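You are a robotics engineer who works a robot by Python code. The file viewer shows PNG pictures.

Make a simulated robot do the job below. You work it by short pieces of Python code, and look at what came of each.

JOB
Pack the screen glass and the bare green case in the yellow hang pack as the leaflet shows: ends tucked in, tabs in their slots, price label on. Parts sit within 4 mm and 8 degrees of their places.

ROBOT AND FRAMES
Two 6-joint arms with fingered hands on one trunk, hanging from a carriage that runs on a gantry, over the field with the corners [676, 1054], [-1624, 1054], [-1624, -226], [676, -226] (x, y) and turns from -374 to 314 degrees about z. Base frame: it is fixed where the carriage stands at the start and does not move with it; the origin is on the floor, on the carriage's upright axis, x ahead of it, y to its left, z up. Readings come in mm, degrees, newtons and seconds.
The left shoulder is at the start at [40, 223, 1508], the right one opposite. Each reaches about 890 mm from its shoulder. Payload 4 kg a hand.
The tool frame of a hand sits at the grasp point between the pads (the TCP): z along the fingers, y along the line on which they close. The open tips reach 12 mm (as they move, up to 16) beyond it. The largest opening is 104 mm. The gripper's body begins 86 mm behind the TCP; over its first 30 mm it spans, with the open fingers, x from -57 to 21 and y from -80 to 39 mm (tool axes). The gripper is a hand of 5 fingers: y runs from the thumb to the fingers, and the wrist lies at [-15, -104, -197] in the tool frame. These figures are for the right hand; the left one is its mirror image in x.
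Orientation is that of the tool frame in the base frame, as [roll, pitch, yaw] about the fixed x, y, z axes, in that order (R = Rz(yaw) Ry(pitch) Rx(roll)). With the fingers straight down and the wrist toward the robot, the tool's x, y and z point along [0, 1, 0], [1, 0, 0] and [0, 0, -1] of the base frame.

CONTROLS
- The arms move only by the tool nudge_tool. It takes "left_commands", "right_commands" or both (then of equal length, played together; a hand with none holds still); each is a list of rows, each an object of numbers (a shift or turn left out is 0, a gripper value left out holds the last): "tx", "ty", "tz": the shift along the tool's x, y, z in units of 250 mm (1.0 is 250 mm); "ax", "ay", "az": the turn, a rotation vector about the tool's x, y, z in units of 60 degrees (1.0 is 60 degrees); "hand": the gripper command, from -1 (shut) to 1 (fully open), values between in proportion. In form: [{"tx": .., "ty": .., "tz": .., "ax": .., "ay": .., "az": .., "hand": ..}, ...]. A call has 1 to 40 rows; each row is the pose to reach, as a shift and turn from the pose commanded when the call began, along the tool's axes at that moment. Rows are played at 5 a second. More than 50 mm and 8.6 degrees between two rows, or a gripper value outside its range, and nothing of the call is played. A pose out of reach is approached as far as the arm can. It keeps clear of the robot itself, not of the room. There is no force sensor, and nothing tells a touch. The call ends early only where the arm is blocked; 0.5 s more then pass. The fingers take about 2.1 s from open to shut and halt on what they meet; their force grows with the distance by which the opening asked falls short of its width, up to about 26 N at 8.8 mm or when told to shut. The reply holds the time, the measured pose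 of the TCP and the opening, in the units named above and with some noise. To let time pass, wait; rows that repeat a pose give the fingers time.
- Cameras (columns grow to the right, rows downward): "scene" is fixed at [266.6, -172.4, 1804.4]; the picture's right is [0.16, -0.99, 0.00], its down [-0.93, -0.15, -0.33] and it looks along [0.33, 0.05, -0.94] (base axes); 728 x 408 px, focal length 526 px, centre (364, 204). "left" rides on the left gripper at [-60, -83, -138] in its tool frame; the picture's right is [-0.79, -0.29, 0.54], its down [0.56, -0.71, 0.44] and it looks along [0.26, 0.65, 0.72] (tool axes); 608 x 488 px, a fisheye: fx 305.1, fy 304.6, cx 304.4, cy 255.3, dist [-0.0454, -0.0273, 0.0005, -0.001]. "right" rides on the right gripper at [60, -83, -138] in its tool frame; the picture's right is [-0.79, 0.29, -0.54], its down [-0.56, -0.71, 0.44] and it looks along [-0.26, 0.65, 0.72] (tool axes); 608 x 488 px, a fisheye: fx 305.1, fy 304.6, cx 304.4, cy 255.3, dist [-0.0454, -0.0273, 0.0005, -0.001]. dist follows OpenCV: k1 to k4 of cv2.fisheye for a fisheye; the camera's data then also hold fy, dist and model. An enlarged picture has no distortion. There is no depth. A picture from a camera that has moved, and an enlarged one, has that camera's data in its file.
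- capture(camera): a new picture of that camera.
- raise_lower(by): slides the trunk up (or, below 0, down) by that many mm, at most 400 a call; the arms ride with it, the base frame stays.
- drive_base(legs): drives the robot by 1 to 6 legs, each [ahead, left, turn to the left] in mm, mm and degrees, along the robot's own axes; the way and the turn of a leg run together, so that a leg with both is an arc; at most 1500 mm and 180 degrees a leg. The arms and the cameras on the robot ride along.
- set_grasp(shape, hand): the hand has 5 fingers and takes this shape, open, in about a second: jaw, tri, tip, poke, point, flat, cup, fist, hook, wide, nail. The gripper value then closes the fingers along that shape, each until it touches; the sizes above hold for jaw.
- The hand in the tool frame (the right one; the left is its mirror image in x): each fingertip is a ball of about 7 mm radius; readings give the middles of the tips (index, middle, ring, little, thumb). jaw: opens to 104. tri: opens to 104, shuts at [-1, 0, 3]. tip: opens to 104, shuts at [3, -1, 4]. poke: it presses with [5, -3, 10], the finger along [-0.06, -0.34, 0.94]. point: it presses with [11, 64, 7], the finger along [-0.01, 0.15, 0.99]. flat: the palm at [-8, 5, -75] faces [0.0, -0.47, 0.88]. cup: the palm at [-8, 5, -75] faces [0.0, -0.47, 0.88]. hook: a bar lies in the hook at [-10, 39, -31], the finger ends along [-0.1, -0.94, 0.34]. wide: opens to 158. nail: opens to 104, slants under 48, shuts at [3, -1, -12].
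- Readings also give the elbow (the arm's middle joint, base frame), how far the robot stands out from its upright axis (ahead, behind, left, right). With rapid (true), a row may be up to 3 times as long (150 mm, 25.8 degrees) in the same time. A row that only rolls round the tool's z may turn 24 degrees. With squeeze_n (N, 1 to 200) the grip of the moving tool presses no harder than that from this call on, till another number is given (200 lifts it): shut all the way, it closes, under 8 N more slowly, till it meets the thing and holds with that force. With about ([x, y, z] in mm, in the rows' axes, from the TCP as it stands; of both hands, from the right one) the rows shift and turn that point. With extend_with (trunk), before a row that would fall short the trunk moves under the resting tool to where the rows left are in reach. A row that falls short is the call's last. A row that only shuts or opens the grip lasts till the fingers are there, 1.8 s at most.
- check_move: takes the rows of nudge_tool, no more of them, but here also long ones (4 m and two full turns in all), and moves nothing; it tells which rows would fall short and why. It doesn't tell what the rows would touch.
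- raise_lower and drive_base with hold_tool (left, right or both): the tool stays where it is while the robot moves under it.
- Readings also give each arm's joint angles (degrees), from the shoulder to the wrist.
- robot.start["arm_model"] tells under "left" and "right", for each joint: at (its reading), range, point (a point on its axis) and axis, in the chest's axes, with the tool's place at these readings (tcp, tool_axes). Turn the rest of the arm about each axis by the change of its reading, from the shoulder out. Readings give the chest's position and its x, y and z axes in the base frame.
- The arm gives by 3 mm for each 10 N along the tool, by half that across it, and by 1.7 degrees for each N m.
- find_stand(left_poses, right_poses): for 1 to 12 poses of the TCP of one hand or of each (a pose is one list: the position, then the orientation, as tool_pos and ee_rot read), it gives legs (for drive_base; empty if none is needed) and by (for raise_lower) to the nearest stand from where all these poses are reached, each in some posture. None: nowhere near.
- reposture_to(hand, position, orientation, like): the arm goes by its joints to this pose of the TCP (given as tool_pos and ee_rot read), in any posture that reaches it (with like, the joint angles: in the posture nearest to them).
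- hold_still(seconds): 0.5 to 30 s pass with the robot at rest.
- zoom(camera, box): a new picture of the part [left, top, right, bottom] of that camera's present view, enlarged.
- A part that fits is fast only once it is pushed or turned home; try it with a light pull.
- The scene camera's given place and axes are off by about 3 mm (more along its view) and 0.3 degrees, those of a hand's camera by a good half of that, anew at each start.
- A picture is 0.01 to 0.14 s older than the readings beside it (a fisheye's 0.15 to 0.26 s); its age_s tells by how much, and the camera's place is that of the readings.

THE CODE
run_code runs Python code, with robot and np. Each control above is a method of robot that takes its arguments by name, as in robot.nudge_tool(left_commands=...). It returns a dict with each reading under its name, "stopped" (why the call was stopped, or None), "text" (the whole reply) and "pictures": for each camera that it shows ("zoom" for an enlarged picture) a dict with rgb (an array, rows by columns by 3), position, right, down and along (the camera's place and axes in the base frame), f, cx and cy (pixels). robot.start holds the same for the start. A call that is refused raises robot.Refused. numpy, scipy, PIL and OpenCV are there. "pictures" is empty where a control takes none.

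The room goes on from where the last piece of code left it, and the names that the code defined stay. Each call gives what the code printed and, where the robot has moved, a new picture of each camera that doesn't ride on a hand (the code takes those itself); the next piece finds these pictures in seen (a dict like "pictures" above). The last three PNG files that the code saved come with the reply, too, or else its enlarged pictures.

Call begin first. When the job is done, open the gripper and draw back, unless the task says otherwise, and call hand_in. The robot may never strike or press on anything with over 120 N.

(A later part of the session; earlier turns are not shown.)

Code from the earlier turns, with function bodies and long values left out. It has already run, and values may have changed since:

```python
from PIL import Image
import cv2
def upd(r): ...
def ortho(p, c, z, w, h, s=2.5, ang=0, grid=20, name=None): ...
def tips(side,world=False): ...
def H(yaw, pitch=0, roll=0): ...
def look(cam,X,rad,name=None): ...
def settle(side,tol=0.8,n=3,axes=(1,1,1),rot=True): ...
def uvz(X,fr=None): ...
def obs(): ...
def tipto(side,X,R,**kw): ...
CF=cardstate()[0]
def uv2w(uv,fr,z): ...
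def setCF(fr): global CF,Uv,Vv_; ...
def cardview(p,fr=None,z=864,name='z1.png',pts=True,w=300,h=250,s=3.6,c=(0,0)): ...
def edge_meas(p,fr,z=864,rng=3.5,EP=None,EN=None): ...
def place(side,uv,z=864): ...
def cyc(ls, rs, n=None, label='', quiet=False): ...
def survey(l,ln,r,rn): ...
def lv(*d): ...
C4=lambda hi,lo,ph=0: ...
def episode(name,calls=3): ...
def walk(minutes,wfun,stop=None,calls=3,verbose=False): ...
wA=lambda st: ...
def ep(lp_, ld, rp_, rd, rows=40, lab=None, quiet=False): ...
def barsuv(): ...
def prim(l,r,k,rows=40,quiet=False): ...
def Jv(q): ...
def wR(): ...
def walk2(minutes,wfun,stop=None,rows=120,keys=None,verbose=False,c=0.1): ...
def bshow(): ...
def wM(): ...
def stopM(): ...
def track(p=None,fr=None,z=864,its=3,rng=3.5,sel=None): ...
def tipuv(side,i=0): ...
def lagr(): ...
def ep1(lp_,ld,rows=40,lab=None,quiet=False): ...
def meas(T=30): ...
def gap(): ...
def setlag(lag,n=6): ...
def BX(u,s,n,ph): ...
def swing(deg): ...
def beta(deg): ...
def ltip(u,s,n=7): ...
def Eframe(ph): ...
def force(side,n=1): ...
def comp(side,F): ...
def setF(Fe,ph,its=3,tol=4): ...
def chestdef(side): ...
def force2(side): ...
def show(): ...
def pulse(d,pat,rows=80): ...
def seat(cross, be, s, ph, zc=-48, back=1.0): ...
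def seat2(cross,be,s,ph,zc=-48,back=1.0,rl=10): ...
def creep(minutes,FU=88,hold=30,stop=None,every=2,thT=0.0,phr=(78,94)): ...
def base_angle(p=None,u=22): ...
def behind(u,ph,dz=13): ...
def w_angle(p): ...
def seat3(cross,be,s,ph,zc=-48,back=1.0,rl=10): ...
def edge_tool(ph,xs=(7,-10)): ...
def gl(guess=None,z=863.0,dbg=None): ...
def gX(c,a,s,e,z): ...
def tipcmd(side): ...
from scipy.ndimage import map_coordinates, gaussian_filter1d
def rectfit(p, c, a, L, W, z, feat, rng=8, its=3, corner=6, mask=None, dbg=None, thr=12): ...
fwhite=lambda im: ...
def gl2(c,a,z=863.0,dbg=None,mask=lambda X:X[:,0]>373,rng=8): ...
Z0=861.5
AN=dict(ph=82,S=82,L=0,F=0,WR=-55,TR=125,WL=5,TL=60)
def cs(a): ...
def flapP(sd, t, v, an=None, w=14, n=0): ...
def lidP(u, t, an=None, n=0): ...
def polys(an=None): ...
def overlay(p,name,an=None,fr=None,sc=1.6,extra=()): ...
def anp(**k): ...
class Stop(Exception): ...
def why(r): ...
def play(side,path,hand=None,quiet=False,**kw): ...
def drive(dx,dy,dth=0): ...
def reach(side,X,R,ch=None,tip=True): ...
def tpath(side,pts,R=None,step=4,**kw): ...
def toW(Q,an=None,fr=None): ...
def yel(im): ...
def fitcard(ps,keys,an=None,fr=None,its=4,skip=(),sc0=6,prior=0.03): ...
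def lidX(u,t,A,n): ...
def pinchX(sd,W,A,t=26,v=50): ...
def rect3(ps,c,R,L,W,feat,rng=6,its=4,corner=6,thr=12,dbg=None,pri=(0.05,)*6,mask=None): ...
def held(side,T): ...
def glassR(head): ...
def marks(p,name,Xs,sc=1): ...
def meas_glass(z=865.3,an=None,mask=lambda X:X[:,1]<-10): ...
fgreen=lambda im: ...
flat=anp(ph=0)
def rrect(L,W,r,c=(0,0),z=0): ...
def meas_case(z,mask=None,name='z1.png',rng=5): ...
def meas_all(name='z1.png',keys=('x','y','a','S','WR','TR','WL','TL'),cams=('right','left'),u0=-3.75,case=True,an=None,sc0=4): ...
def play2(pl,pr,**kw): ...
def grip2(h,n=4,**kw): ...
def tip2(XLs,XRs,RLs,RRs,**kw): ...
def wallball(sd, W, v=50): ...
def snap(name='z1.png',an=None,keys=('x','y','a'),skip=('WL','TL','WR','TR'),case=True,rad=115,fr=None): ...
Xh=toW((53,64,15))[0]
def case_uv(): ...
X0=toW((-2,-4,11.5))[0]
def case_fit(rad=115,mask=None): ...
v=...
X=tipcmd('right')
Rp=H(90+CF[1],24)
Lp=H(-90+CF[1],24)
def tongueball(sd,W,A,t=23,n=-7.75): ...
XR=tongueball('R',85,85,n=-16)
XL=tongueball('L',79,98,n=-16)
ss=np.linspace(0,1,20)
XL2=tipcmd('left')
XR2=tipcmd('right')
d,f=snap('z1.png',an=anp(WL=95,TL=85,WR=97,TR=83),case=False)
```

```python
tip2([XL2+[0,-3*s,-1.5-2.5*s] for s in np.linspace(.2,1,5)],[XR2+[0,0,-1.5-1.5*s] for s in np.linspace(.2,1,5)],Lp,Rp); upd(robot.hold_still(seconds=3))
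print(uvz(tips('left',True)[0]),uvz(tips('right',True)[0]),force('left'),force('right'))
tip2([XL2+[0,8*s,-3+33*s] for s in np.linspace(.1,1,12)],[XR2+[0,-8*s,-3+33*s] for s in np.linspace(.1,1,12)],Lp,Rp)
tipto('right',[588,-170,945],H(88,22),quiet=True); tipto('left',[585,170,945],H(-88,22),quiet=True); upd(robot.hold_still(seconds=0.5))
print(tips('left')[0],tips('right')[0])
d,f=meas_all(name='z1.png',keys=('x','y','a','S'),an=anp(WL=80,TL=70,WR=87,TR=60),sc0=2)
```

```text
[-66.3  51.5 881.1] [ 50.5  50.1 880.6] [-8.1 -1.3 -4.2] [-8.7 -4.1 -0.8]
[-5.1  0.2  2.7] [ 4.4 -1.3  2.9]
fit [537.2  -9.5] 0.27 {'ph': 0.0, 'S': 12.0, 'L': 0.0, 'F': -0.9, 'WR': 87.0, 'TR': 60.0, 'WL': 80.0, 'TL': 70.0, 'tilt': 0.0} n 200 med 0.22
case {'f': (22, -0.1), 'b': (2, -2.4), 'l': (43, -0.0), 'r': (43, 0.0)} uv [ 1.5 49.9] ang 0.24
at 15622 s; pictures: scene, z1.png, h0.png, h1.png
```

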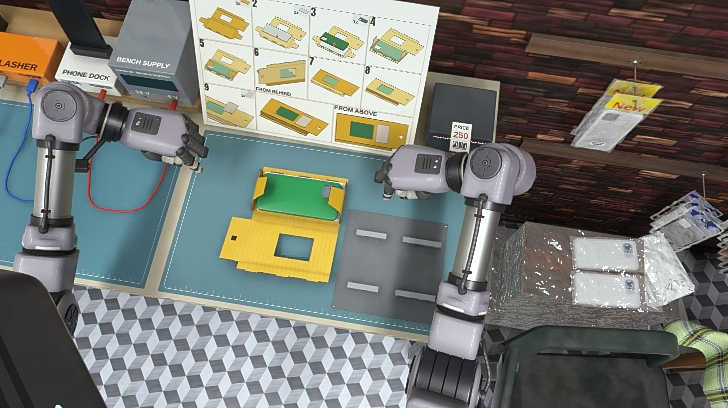

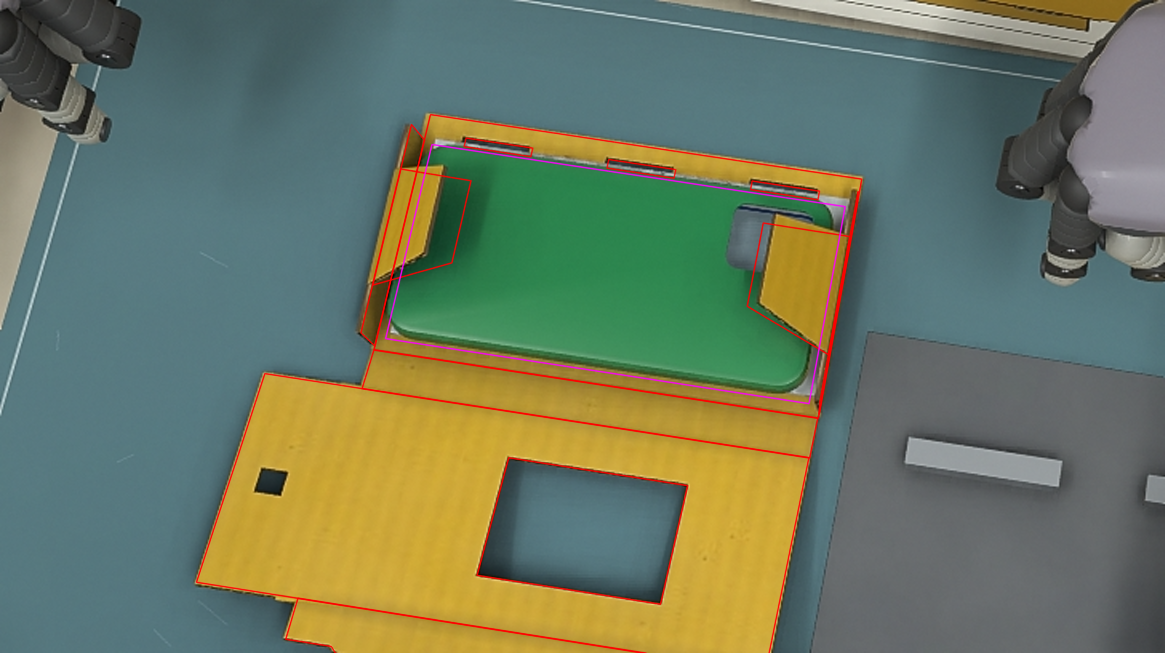

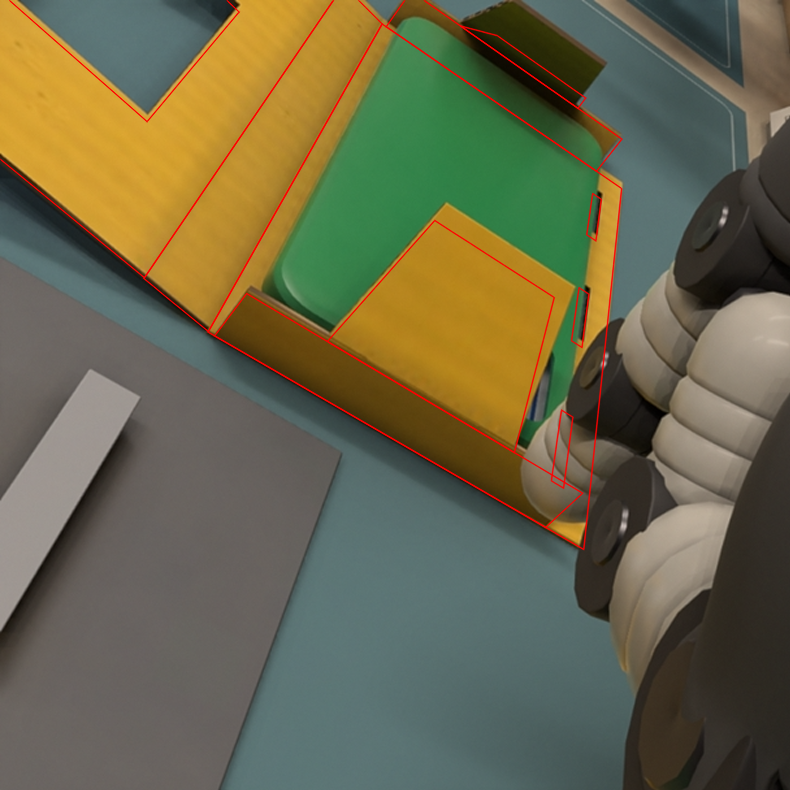

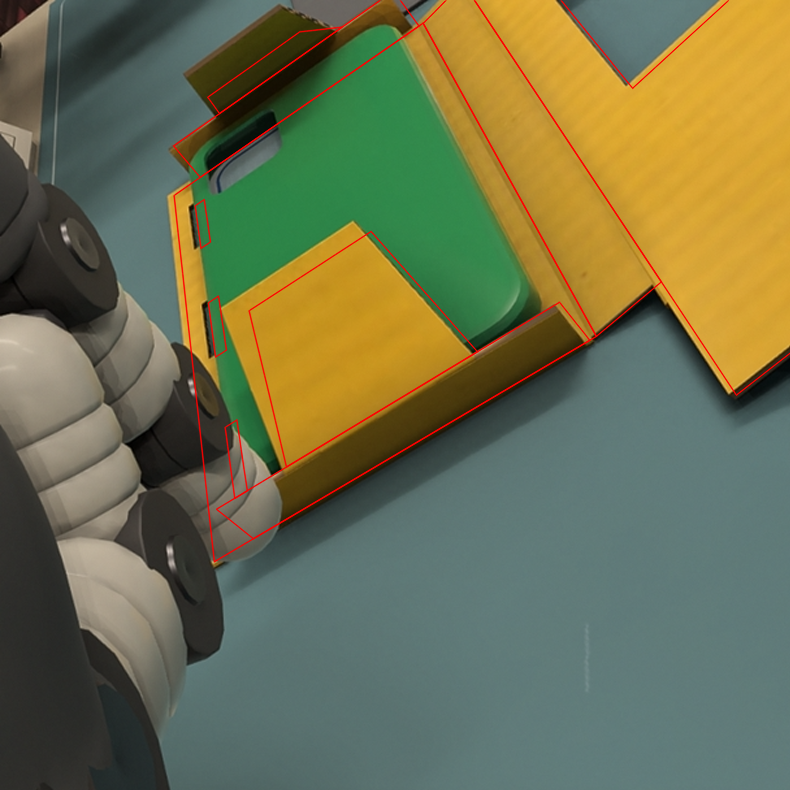

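```python
AN.update(S=12,WL=79,TL=52,WR=86,TR=48); setCF(f)
def ub(sd,W,A,t): return tongueball(sd,W,A,t)
XL=tongueball('L',79,131,20,n=-15); XR=tongueball('R',86,134,20,n=-15)
tipto('right',XR+[0,-8,20],Rp,quiet=True); tipto('right',XR,Rp,step=6,quiet=True); tipto('left',XL+[0,8,20],Lp,quiet=True); tipto('left',XL,Lp,step=6,quiet=True); settle('left'); settle('right')
seq=[(0,133,20),(2,140,19),(4,147,18),(5,153,17),(5,158,15.5),(4,163,14),(3,167,12.5),(2,171,11),(1,175,9.5),(0,179,8),(-1,183,7),(-2,188,6),(-3,192,5)]
PL=[tongueball('L',79+w,A,t) for w,A,t in seq]; PR=[tongueball('R',85+w,A,t) for w,A,t in seq]
print(uvz(np.array(PL)).round(1)[[0,4,8,-1]],uvz(np.array(PR)).round(1)[[0,4,8,-1]])
PL+= [PL[-1]+[0,0.5*k,-0.8*k] for k in range(1,5)]; PR+=[PR[-1]+[0,-0.5*k,-0.8*k] for k in range(1,5)]
tip2(PL,PR,Lp,Rp); upd(robot.hold_still(seconds=1))
print(uvz(tips('left',True)[0]),uvz(tips('right',True)[0]),force('left'),force('right'))
d,f=snap('z1.png',an=anp(WL=80,TL=100,WR=85,TR=95),case=False); q=look('left',PL[-1],60); overlay(q,'z2.png',d,f,sc=1.2); q=look('right',PR[-1],60); overlay(q,'z3.png',d,f,sc=1.2)
```

```text
[[-80.7  50.  895.2]
 [-76.   50.  888.4]
 [-79.6  50.  883.8]
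 [-82.9  50.  881.6]] [[ 71.7  50.  895.4]
 [ 67.   50.  888.5]
 [ 70.7  50.  884. ]
 [ 73.9  50.  881.9]]
[-86.7  48.7 880.2] [ 72.6  48.5 880.7] [ 7.5 -0.2 -7.2] [ 2.5 -2.  -9.5]
fit [537.4  -9.6] 0.37 {'ph': 0.0, 'S': 12.0, 'L': 0.0, 'F': -0.9, 'WR': 85.0, 'TR': 95.0, 'WL': 80.0, 'TL': 100.0, 'tilt': 0.0} n 128 med 0.19
at 15632 s; pictures: scene, z1.png, z2.png, z3.png
```

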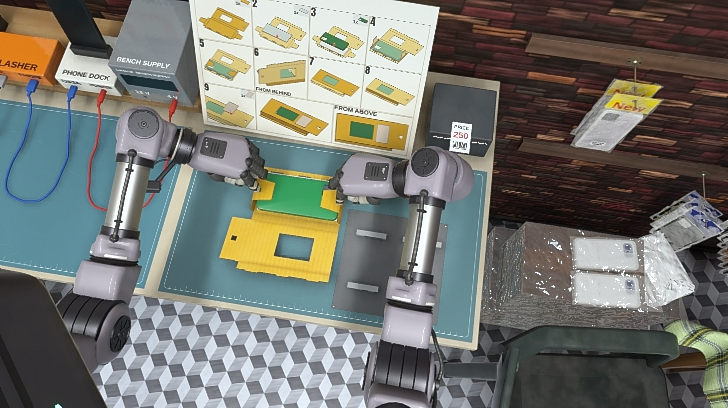

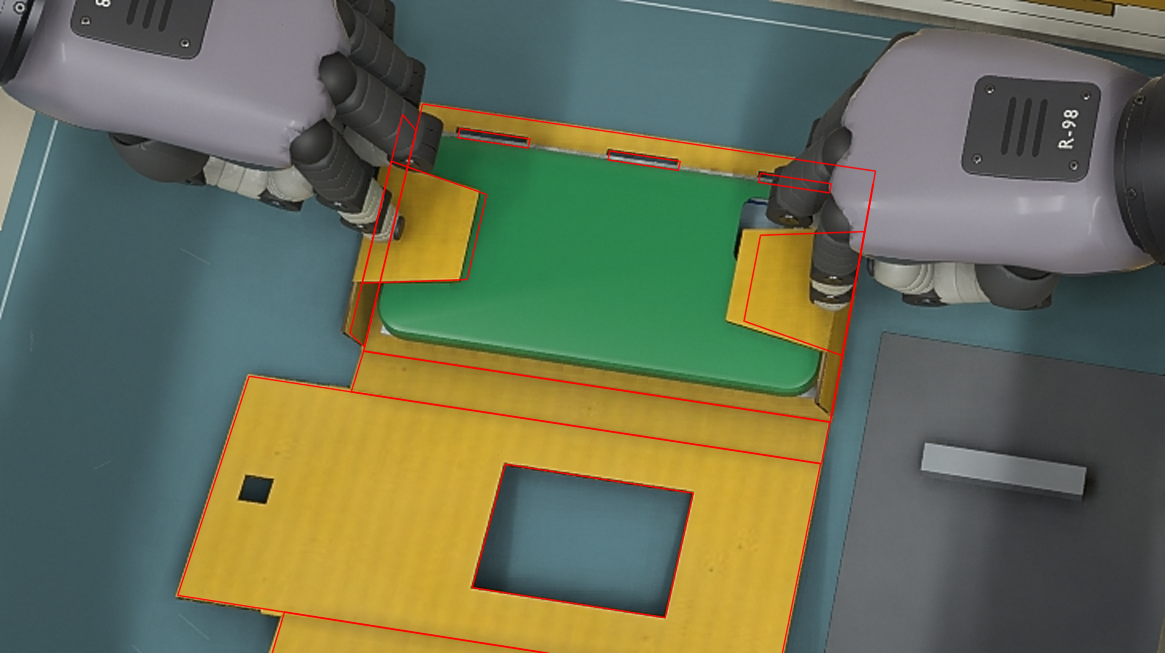

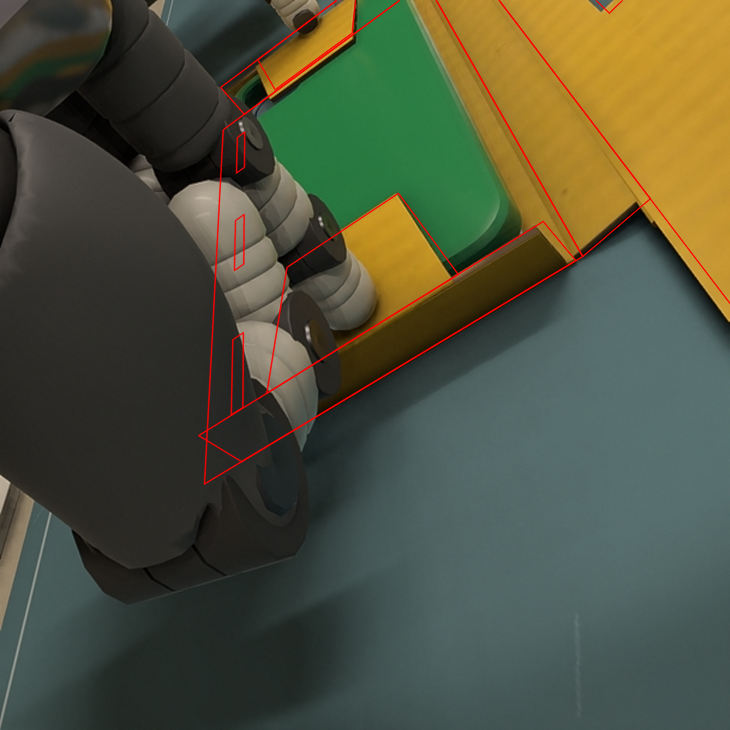

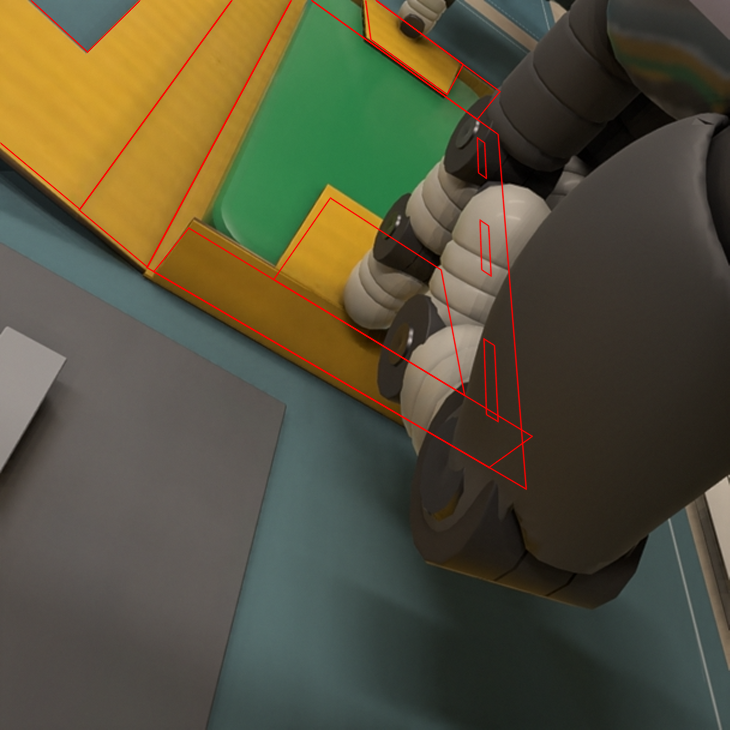

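```python
X=tipcmd('right'); print(uvz(X))
tpath('right',[X+[0,-1,1.5],X+[0,-4,2.2],X+[0,-8,2.0],X+[0,-9,0]],Rp,step=0.8); upd(robot.hold_still(seconds=1))
print(uvz(tips('right',True)[0]))
d,f=snap('z1.png',an=anp(WL=72,TL=108,WR=85,TR=95),case=False); q=look('right',PR[-1],60); overlay(q,'z3.png',d,f,sc=1.2)
```

```text
[ 75.9  50.  878.7]
right pos [592.5 -96.2 881.5] rot [ 156.    -0.2 -179.9] w 0.2 err [ 0.1 -1.2  0.2] J [ 33.6   1.7   0.   68.9  63.3 -97.7 -79.6] t 15635.8
[ 89.   50.3 878.2]
fit [537.5  -9.5] 0.46 {'ph': 0.0, 'S': 12.0, 'L': 0.0, 'F': -0.9, 'WR': 85.0, 'TR': 95.0, 'WL': 72.0, 'TL': 108.0, 'tilt': 0.0} n 125 med 0.16
at 15637 s; pictures: scene, z1.png, z3.png
```

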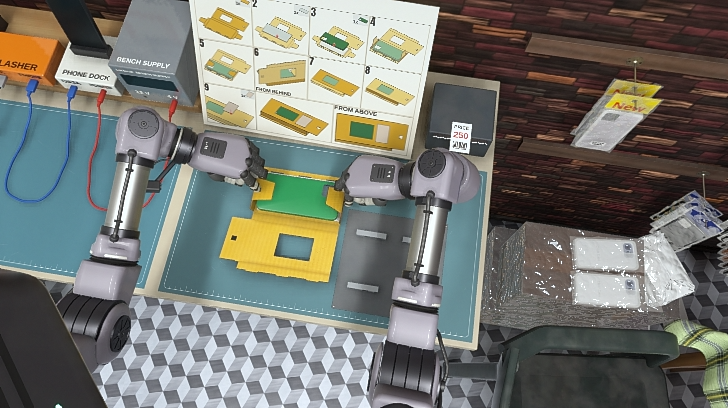

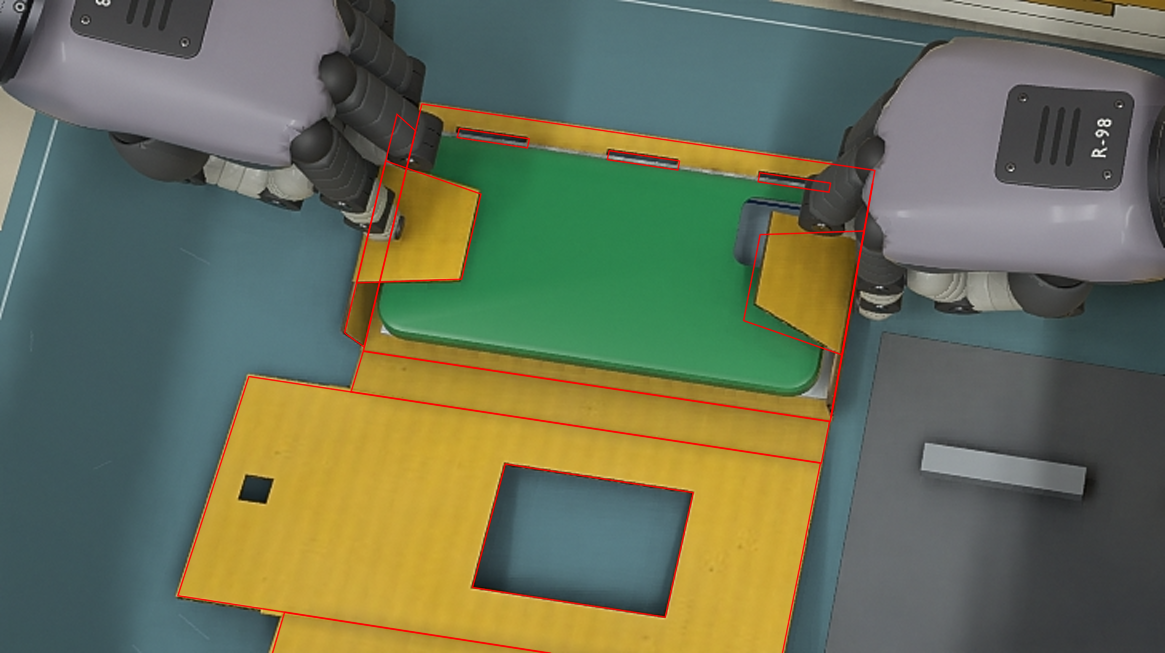

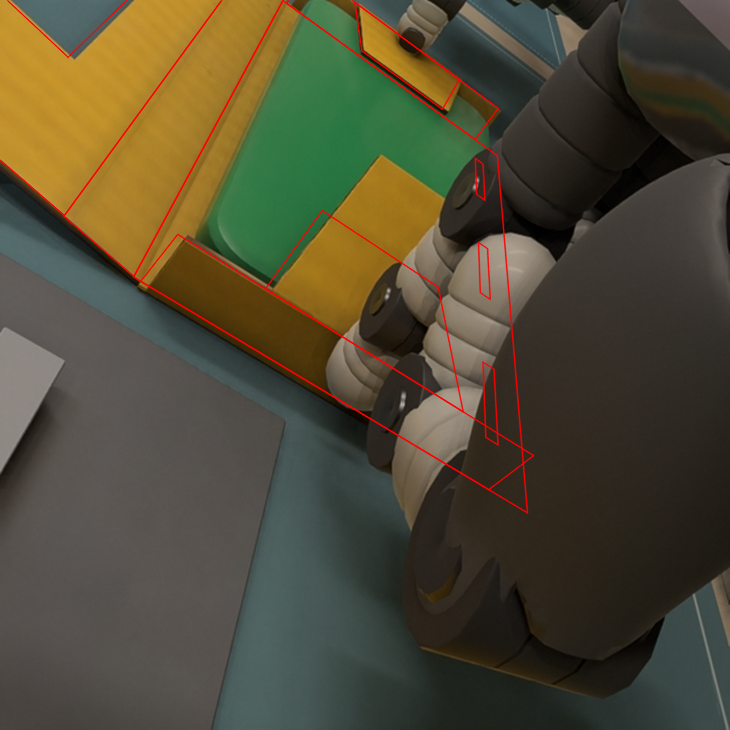

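```python
X=tipcmd('right'); tpath('right',[X+[0,-4,3],X+[0,-2,25]],Rp,step=4,quiet=True)
U=uvz(np.array(PL)); path=[toW((78.5-(u+86)+3.0,50,z-Z0))[0] for u,v,z in U]
print(uvz(np.array(path)).round(1)[[0,4,8,12,-1]])
tipto('right',path[0]+[0,-2,8],Rp,step=4,quiet=True); settle('right')
for i in range(0,len(path),3):
    tpath('right',path[i:i+3],Rp,quiet=True); t=uvz(tips('right',True)[0]); print(uvz(path[min(i+2,len(path)-1)]).round(1),t)
    if t[0]>78.3 and t[2]<884: break
X=tipcmd('right'); tipto('right',[X[0],X[1],879.0],Rp,step=0.8,quiet=True); upd(robot.hold_still(seconds=1)); print(uvz(tips('right',True)[0]))
d,f=snap('z1.png',an=anp(WL=72,TL=108,WR=78,TR=102),case=False); q=look('right',PR[-1],60); overlay(q,'z3.png',d,f,sc=1.2)
```

```text
[[ 76.2  50.  895.2]
 [ 71.5  50.  888.4]
 [ 75.1  50.  883.8]
 [ 78.4  50.  881.6]
 [ 80.4  50.  878.4]]
[ 72.3  50.  891.7] [ 76.7  49.8 891. ]
[ 72.1  50.  886.9] [ 77.1  49.7 886. ]
[ 75.1  50.  883.8] [ 79.1  49.5 885.9]
[ 77.6  50.  882. ] [ 77.   48.4 883.3]
[ 79.4  50.  880. ] [ 77.9  50.  882.1]
[ 80.4  50.  878.4] [ 77.1  49.1 881.2]
[ 78.9  49.2 881.9]
fit [536.8 -20.8] 0.13 {'ph': 0.0, 'S': 12.0, 'L': 0.0, 'F': -0.9, 'WR': 78.0, 'TR': 102.0, 'WL': 72.0, 'TL': 108.0, 'tilt': 0.0} n 99 med 0.19
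at 15652 s; pictures: scene, z1.png, z3.png
```

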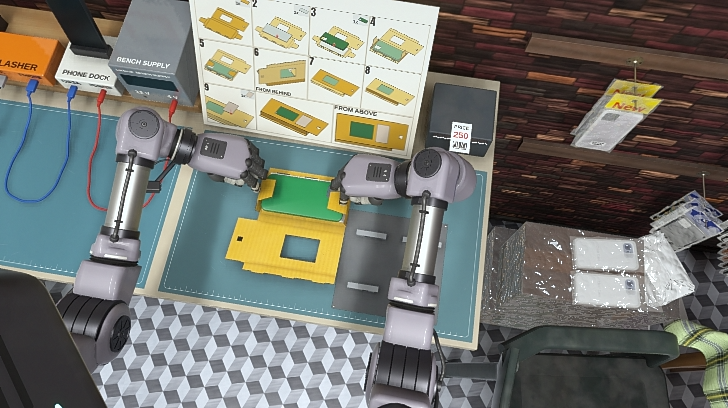

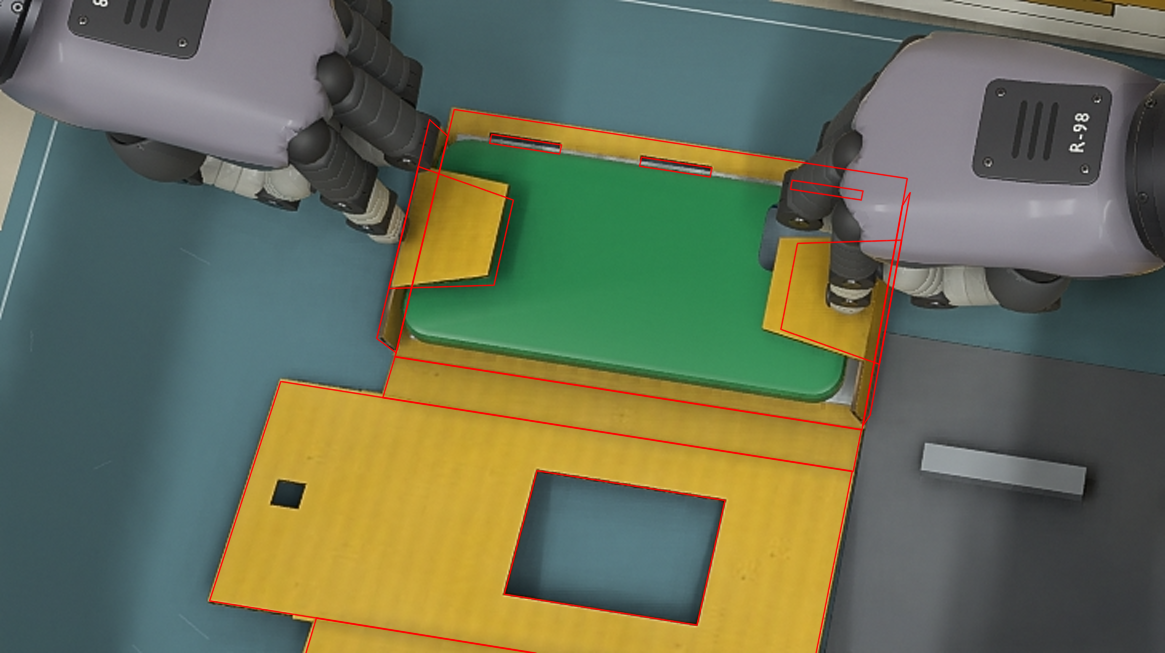

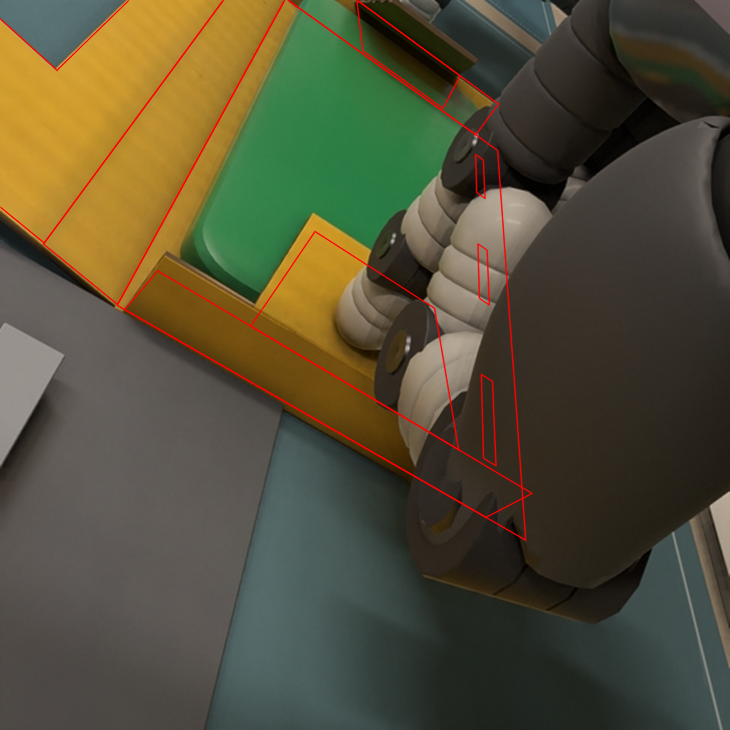

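```python
setCF(f)
XL2=tipcmd('left'); XR2=tipcmd('right')
tip2([XL2+[0,10*s,33*s] for s in np.linspace(.1,1,10)],[XR2+[0,-6*s,35*s] for s in np.linspace(.1,1,10)],Lp,Rp)
tipto('right',[588,-185,945],H(88,22),quiet=True); tipto('left',[585,165,945],H(-88,22),quiet=True); upd(robot.hold_still(seconds=0.5))
def survey(an=None,name='z1.png',s=7):
    pp=look('scene',toW((-4,48,8),flat)[0],95); d,f=fitcard([pp],['x','y','a','S'],an=an,skip=('TL','TR'),sc0=2,its=3)
    def mk(X):
        q=uvz(np.c_[X,np.zeros(len(X))],f); return ~((np.abs(q[:,1]-50)<27)&(np.abs(q[:,0]+4)>60))
    c2,a2,info=rectfit(pp,toW((-5,49.5,0),flat,f)[0],f[1]-90,154,75.6,869.8,fgreen,corner=14,thr=8,rng=5,mask=mk); print('case v',uvz(np.r_[c2,0],f)[1].round(1),'ang',round(a2+90-f[1],2))
    O=toW((-4,50,3),flat,f)[0]; im=ortho(pp,O,864.5,180,110,s,ang=f[1],grid=0).copy()
    def px(u,v): return (int(round((u+4+90)*s)),int(round((55-(v-50))*s)))
    for u in range(-90,87,5): cv2.line(im,px(u,101),px(u,104 if u%10 else 105),(255,255,255),1); (u%10==0) and cv2.putText(im,str(u),(px(u,0)[0]-8,12),0,0.35,(255,255,255),1)
    cv2.rectangle(im,px(-82,88.5),px(74.5,11),(255,0,255),1)
    Image.fromarray(im).save(name); survey.p=pp
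    return d,f
d,f=survey(); setCF(f)
qr=look('right',toW((60,50,20))[0],80); ql=look('left',toW((-68,50,20))[0],80)
overlay(qr,'z2.png',anp(WL=79,TL=72,WR=86,TR=52),sc=1.3); overlay(ql,'z3.png',anp(WL=79,TL=72,WR=86,TR=52),sc=1.3)
```

```text
fit [536.7 -20.8] -0.03 {'ph': 0.0, 'S': 13.9, 'L': 0.0, 'F': -0.9, 'WR': 86.0, 'TR': 48.0, 'WL': 79.0, 'TL': 52.0, 'tilt': 0.0} n 109 med 0.18
case v 50.3 ang 0.21
at 15657 s; pictures: scene, z1.png, z2.png, z3.png
```

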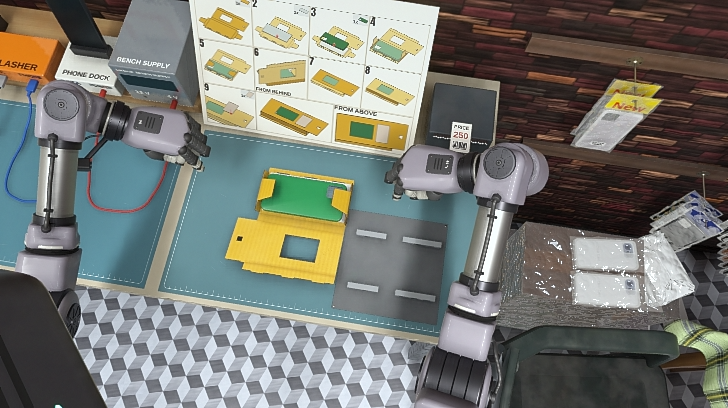

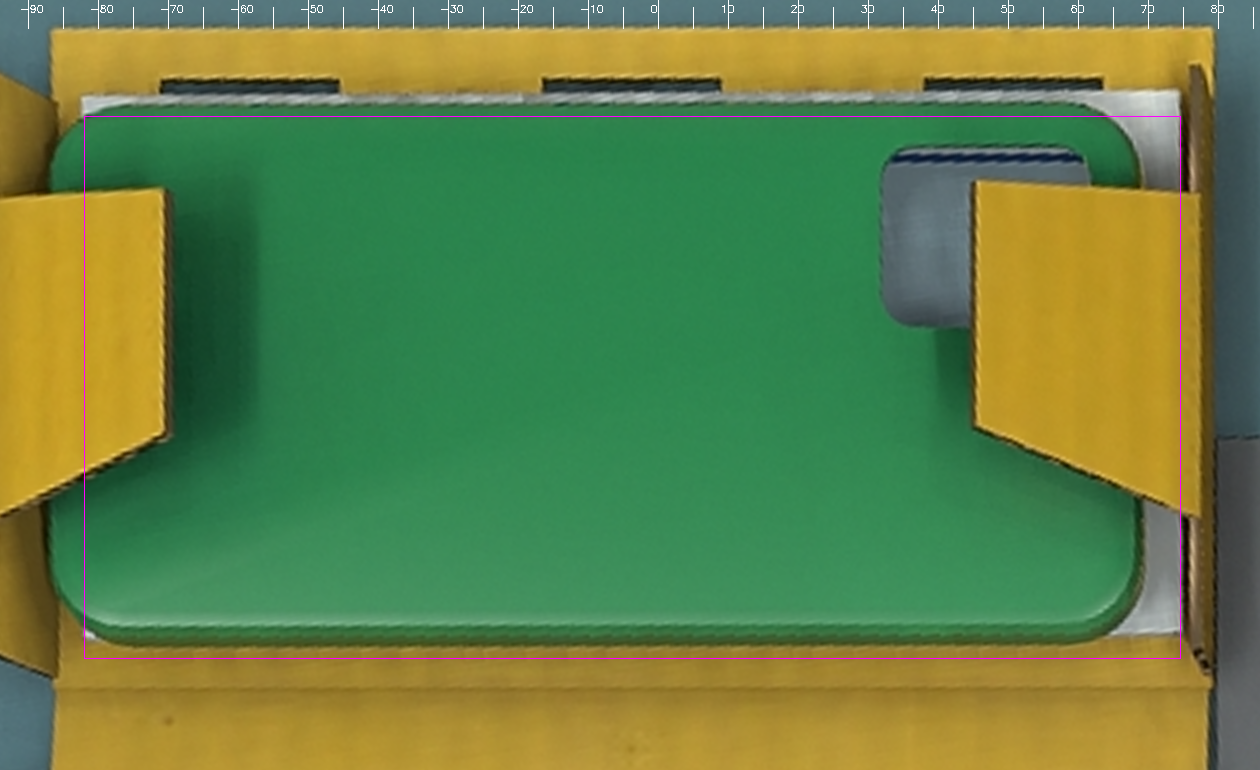

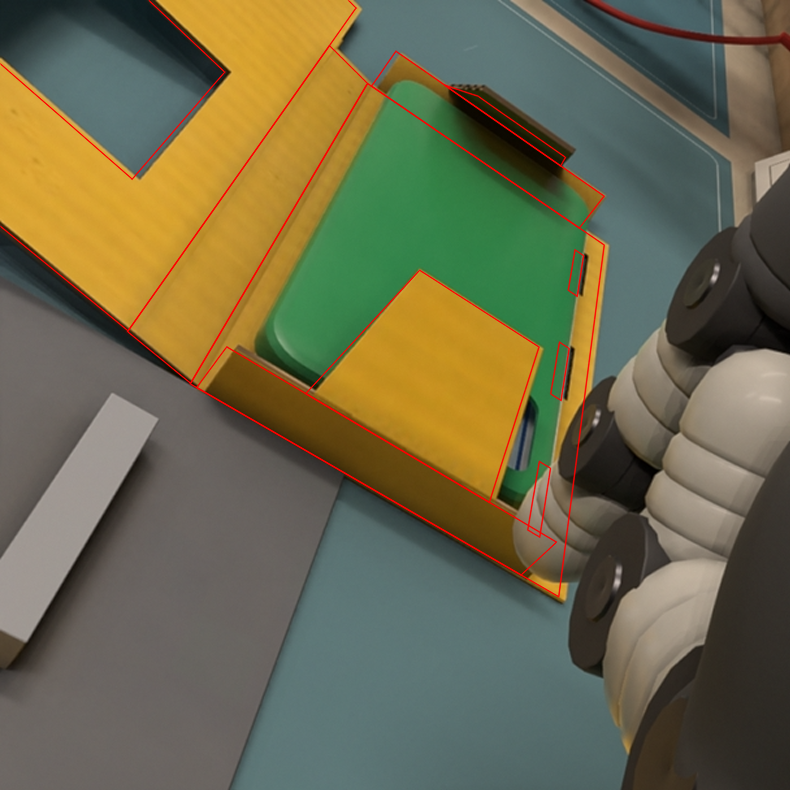

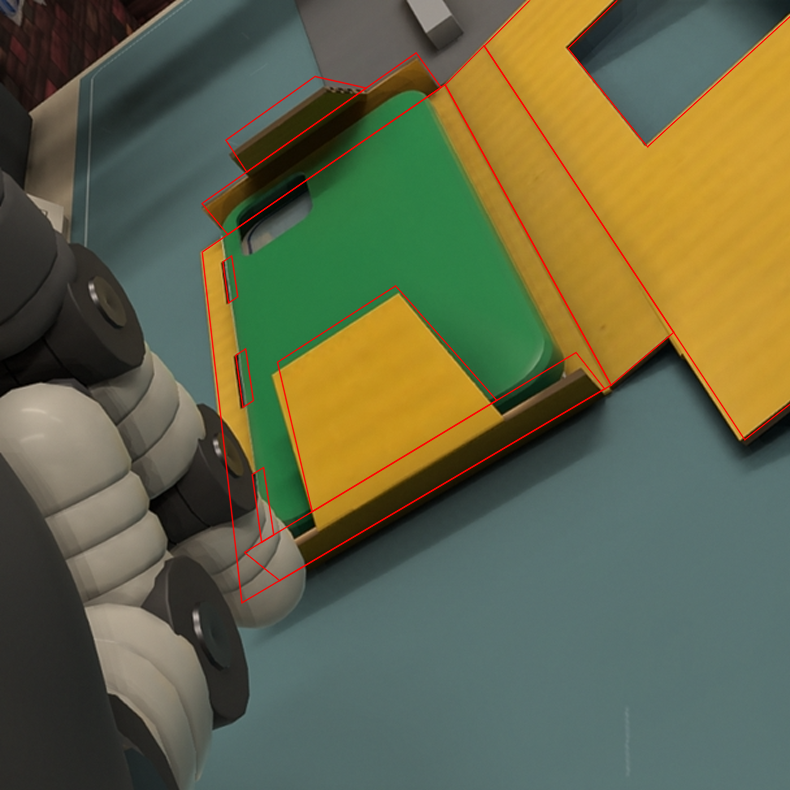

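```python
AN.update(S=12.5,WL=66,TL=78,WR=86,TR=58)
def hole_u(pp,f,v=(57,74)):
    s=8; O=toW((38,65.5,0),flat,f)[0]; im=ortho(pp,O,875.0,24,16,s,ang=f[1],grid=0).astype(float); g=fgreen(im).mean(0)
    i=np.argmin(gaussian_filter1d(g,2,order=1)); return 38-12+i/s
pp=survey.p; print('hole left edge',hole_u(pp,CF))
Lp=H(-90,36)
XL=wallball('L',66,v=36); print(XL,reach('left',XL,Lp))
tipto('left',XL+[0,18,30],Lp,quiet=True); tipto('left',XL+[0,6,0],Lp,step=6,quiet=True); settle('left')
tpath('left',[wallball('L',W,36) for W in np.arange(66,101,5)],Lp,step=1.5,quiet=True)
for k in range(9):
    pp=look('scene',toW((-4,40,8),flat)[0],100); d,f=fitcard([pp],['x','y','a'],skip=('TL','TR','WL'),sc0=2,its=3)
    h=hole_u(pp,f); print(k,uvz(tips('left',True)[0],f),'hole',round(h,1))
    if h>38.4: break
    X=tipcmd('left'); tipto('left',X+[0,-1.3,0.15],Lp,step=0.7,quiet=True)
overlay(pp,'z1.png',anp(WL=112,TL=68),f); look('left',XL,60,'z2.png');
```

```text
hole left edge 33.125
[572.8  77.2 869.3] ([29, 5, 0, 68, 78, -93, -83], 0.0)
fit [537.9 -20.2] -0.62 {'ph': 0.0, 'S': 12.5, 'L': 0.0, 'F': -0.9, 'WR': 86.0, 'TR': 58.0, 'WL': 66.0, 'TL': 78.0, 'tilt': 0.0} n 101 med 0.21
0 [-93.6  35.4 873.7] hole 33.2
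fit [537.8 -20.4] -0.59 {'ph': 0.0, 'S': 12.5, 'L': 0.0, 'F': -0.9, 'WR': 86.0, 'TR': 58.0, 'WL': 66.0, 'TL': 78.0, 'tilt': 0.0} n 103 med 0.15
1 [-94.1  33.5 873.8] hole 34.4
fit [538.1 -20.4] -0.66 {'ph': 0.0, 'S': 12.5, 'L': 0.0, 'F': -0.9, 'WR': 86.0, 'TR': 58.0, 'WL': 66.0, 'TL': 78.0, 'tilt': 0.0} n 94 med 0.2
2 [-94.1  32.4 874.2] hole 34.5
fit [538.4 -20.5] -0.87 {'ph': 0.0, 'S': 12.5, 'L': 0.0, 'F': -0.9, 'WR': 86.0, 'TR': 58.0, 'WL': 66.0, 'TL': 78.0, 'tilt': 0.0} n 91 med 0.19
3 [-93.2  32.5 875.6] hole 34.6
fit [538.  -20.7] -0.72 {'ph': 0.0, 'S': 12.5, 'L': 0.0, 'F': -0.9, 'WR': 86.0, 'TR': 58.0, 'WL': 66.0, 'TL': 78.0, 'tilt': 0.0} n 99 med 0.2
4 [-91.9  33.5 874.4] hole 36.1
fit [538.1 -20.6] -0.88 {'ph': 0.0, 'S': 12.5, 'L': 0.0, 'F': -0.9, 'WR': 86.0, 'TR': 58.0, 'WL': 66.0, 'TL': 78.0, 'tilt': 0.0} n 101 med 0.18
5 [-92.7  33.4 874.5] hole 37.1
fit [537.8 -20.6] -0.69 {'ph': 0.0, 'S': 12.5, 'L': 0.0, 'F': -0.9, 'WR': 86.0, 'TR': 58.0, 'WL': 66.0, 'TL': 78.0, 'tilt': 0.0} n 102 med 0.13
6 [-93.2  32.7 873.2] hole 37.1
fit [537.8 -20.6] -0.71 {'ph': 0.0, 'S': 12.5, 'L': 0.0, 'F': -0.9, 'WR': 86.0, 'TR': 58.0, 'WL': 66.0, 'TL': 78.0, 'tilt': 0.0} n 103 med 0.14
7 [-93.   34.4 873.4] hole 37.1
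fit [538.2 -20.5] -1.01 {'ph': 0.0, 'S': 12.5, 'L': 0.0, 'F': -0.9, 'WR': 86.0, 'TR': 58.0, 'WL': 66.0, 'TL': 78.0, 'tilt': 0.0} n 104 med 0.14
8 [-92.8  33.2 873.6] hole 37.0
at 15670 s; pictures: scene, z1.png, z2.png
```

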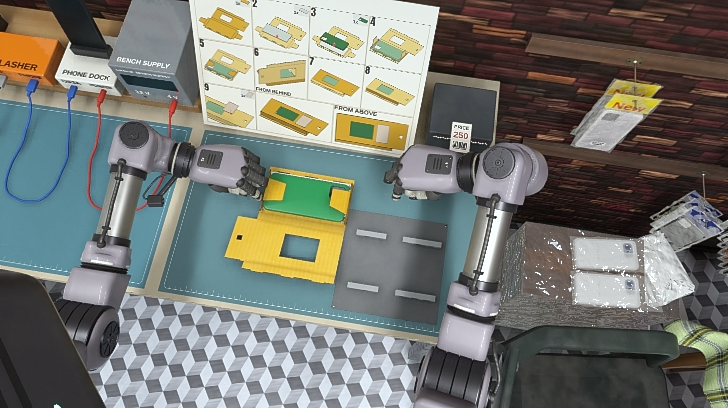

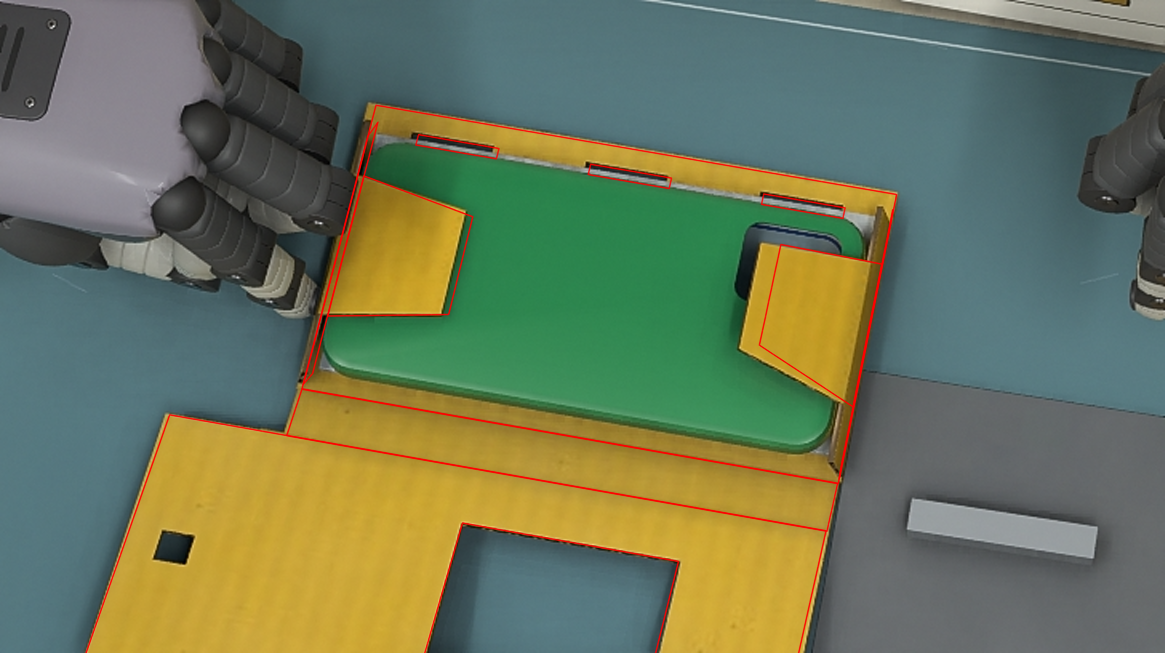

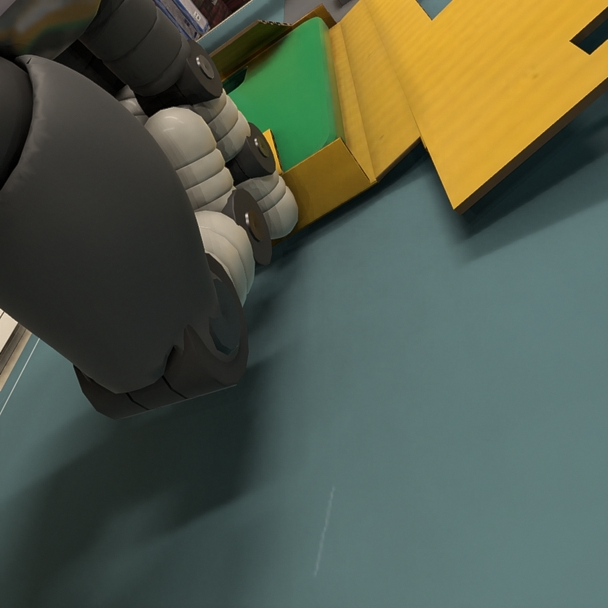

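```python
print(tips('left')[0],force('left'))
X=tipcmd('left'); tpath('left',[X+[0,22,-1],X+[0,30,10]],Lp,step=2,quiet=True); tipto('left',[585,165,945],H(-88,22),quiet=True); upd(robot.hold_still(seconds=0.5)); print(tips('left')[0])
d,f=survey(an=anp(WL=76)); setCF(f); print('hole',hole_u(survey.p,f))
d2,f2=fitcard([survey.p],['WL'],an=d,skip=('TL','TR'),sc0=2)
ql=look('left',toW((-68,50,20))[0],80); overlay(ql,'z3.png',anp(WL=d2['WL'],TL=72,WR=86,TR=58),sc=1.3)
```

```text
[-5.1 -7.5 -0.1] [-12.2 -19.5   6.2]
[-4.6  0.5  3.4]
fit [537.  -20.7] -0.14 {'ph': 0.0, 'S': 12.9, 'L': 0.0, 'F': -0.9, 'WR': 86.0, 'TR': 58.0, 'WL': 76.0, 'TL': 78.0, 'tilt': 0.0} n 116 med 0.19
case v 49.9 ang 0.21
hole 36.875
fit [537.  -20.7] -0.14 {'ph': 0.0, 'S': 12.9, 'L': 0.0, 'F': -0.9, 'WR': 86.0, 'TR': 58.0, 'WL': 76.3, 'TL': 78.0, 'tilt': 0.0} n 113 med 0.19
at 15676 s; pictures: scene, z1.png, z3.png
```

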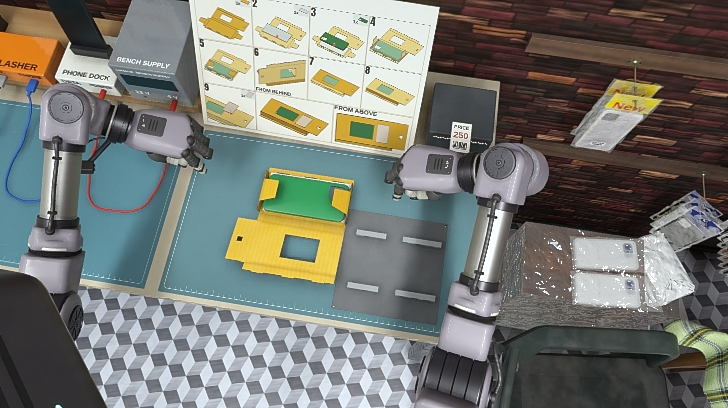

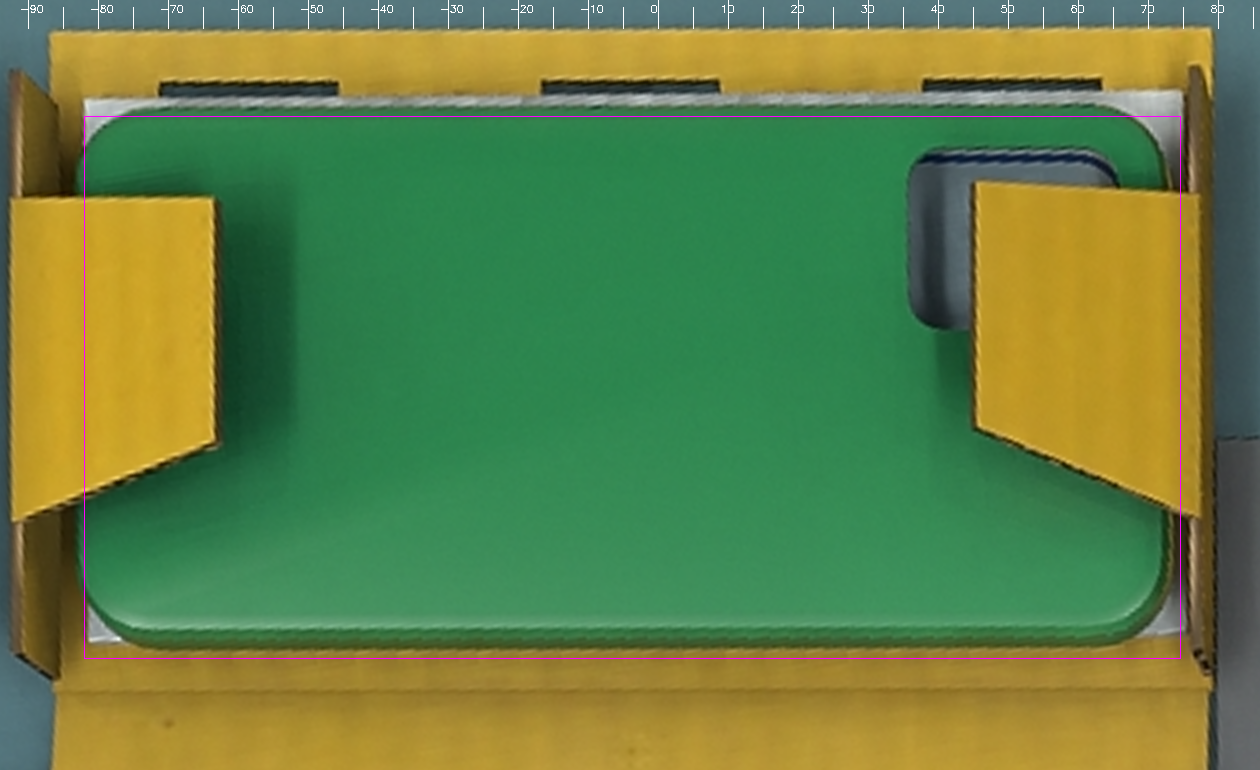

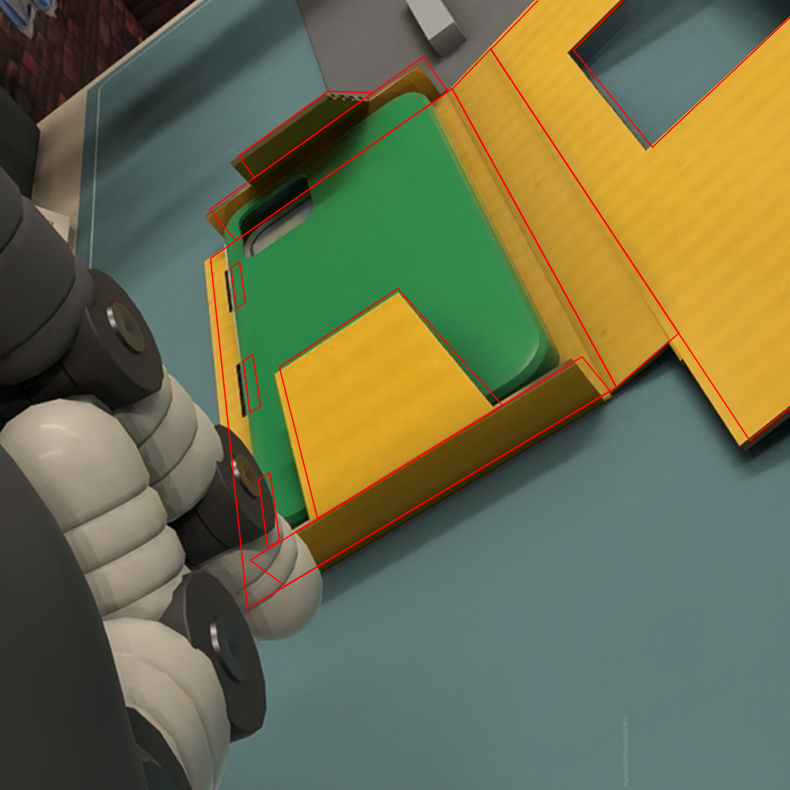

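```python
AN.update(S=12.9,WL=76,TL=74,WR=87,TR=57)
def glass_far(pp,f,us=(-31,-78,24,69)):
    out=[]
    for u in us:
        s=10; O=toW((u,91,0),flat,f)[0]; im=ortho(pp,O,864.5,6,12,s,ang=f[1],grid=0).astype(float)[...,2].mean(1)
        g=gaussian_filter1d(im,2,order=1); i=np.argmax(g); out.append((u,round(91+6-i/s,1),int(g[i]*s)))
    return out
print(glass_far(survey.p,CF))
Lp=H(-88,32); Rp=H(88,22)
XL=toW((-18,-36,8.0))[0]; XR=toW((2,100.5,7.5))[0]; print(reach('left',XL,Lp),reach('right',XR,Rp))
tipto('left',XL+[-4,20,75],Lp,quiet=True); tipto('left',XL+[-4,0,15],Lp,step=12,quiet=True); settle('left'); tipto('left',XL+[-4,0,0],Lp,step=4,quiet=True); tipto('left',XL+[1,0,0],Lp,step=1.5,quiet=True); settle('left')
tipto('right',XR+[0,-30,75],Rp,quiet=True); tipto('right',XR+[1,0,15],Rp,step=12,quiet=True); settle('right'); tipto('right',XR+[1,0,4],Rp,step=3,quiet=True); settle('right'); tipto('right',XR,Rp,step=1.5,quiet=True)
upd(robot.hold_still(seconds=0.5)); print(uvz(tips('left',True)[0]),uvz(tips('right',True)[0]))
d,f=snap('z1.png',case=False); print(glass_far(snap.p,f)); look('right',XR,40,'z2.png');
```

```text
[(-31, np.float64(91.3), 104), (-78, np.float64(90.9), 153), (24, np.float64(91.7), 107), (69, np.float64(92.1), 147)]
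([14, -8, 0, 92, 61, -93, -74], 0.0) ([45, -7, 0, 47, 54, -86, -85], 0.0)
[-17.9 -35.2 870.2] [  1.4 101.  868.5]
fit [536.5 -20.4] 0.04 {'ph': 0.0, 'S': 12.9, 'L': 0.0, 'F': -0.9, 'WR': 87.0, 'TR': 57.0, 'WL': 76.0, 'TL': 74.0, 'tilt': 0.0} n 80 med 0.33
[(-31, np.float64(91.7), 75), (-78, np.float64(91.6), 117), (24, np.float64(92.1), 63), (69, np.float64(92.5), 58)]
at 15690 s; pictures: scene, z1.png, z2.png
```

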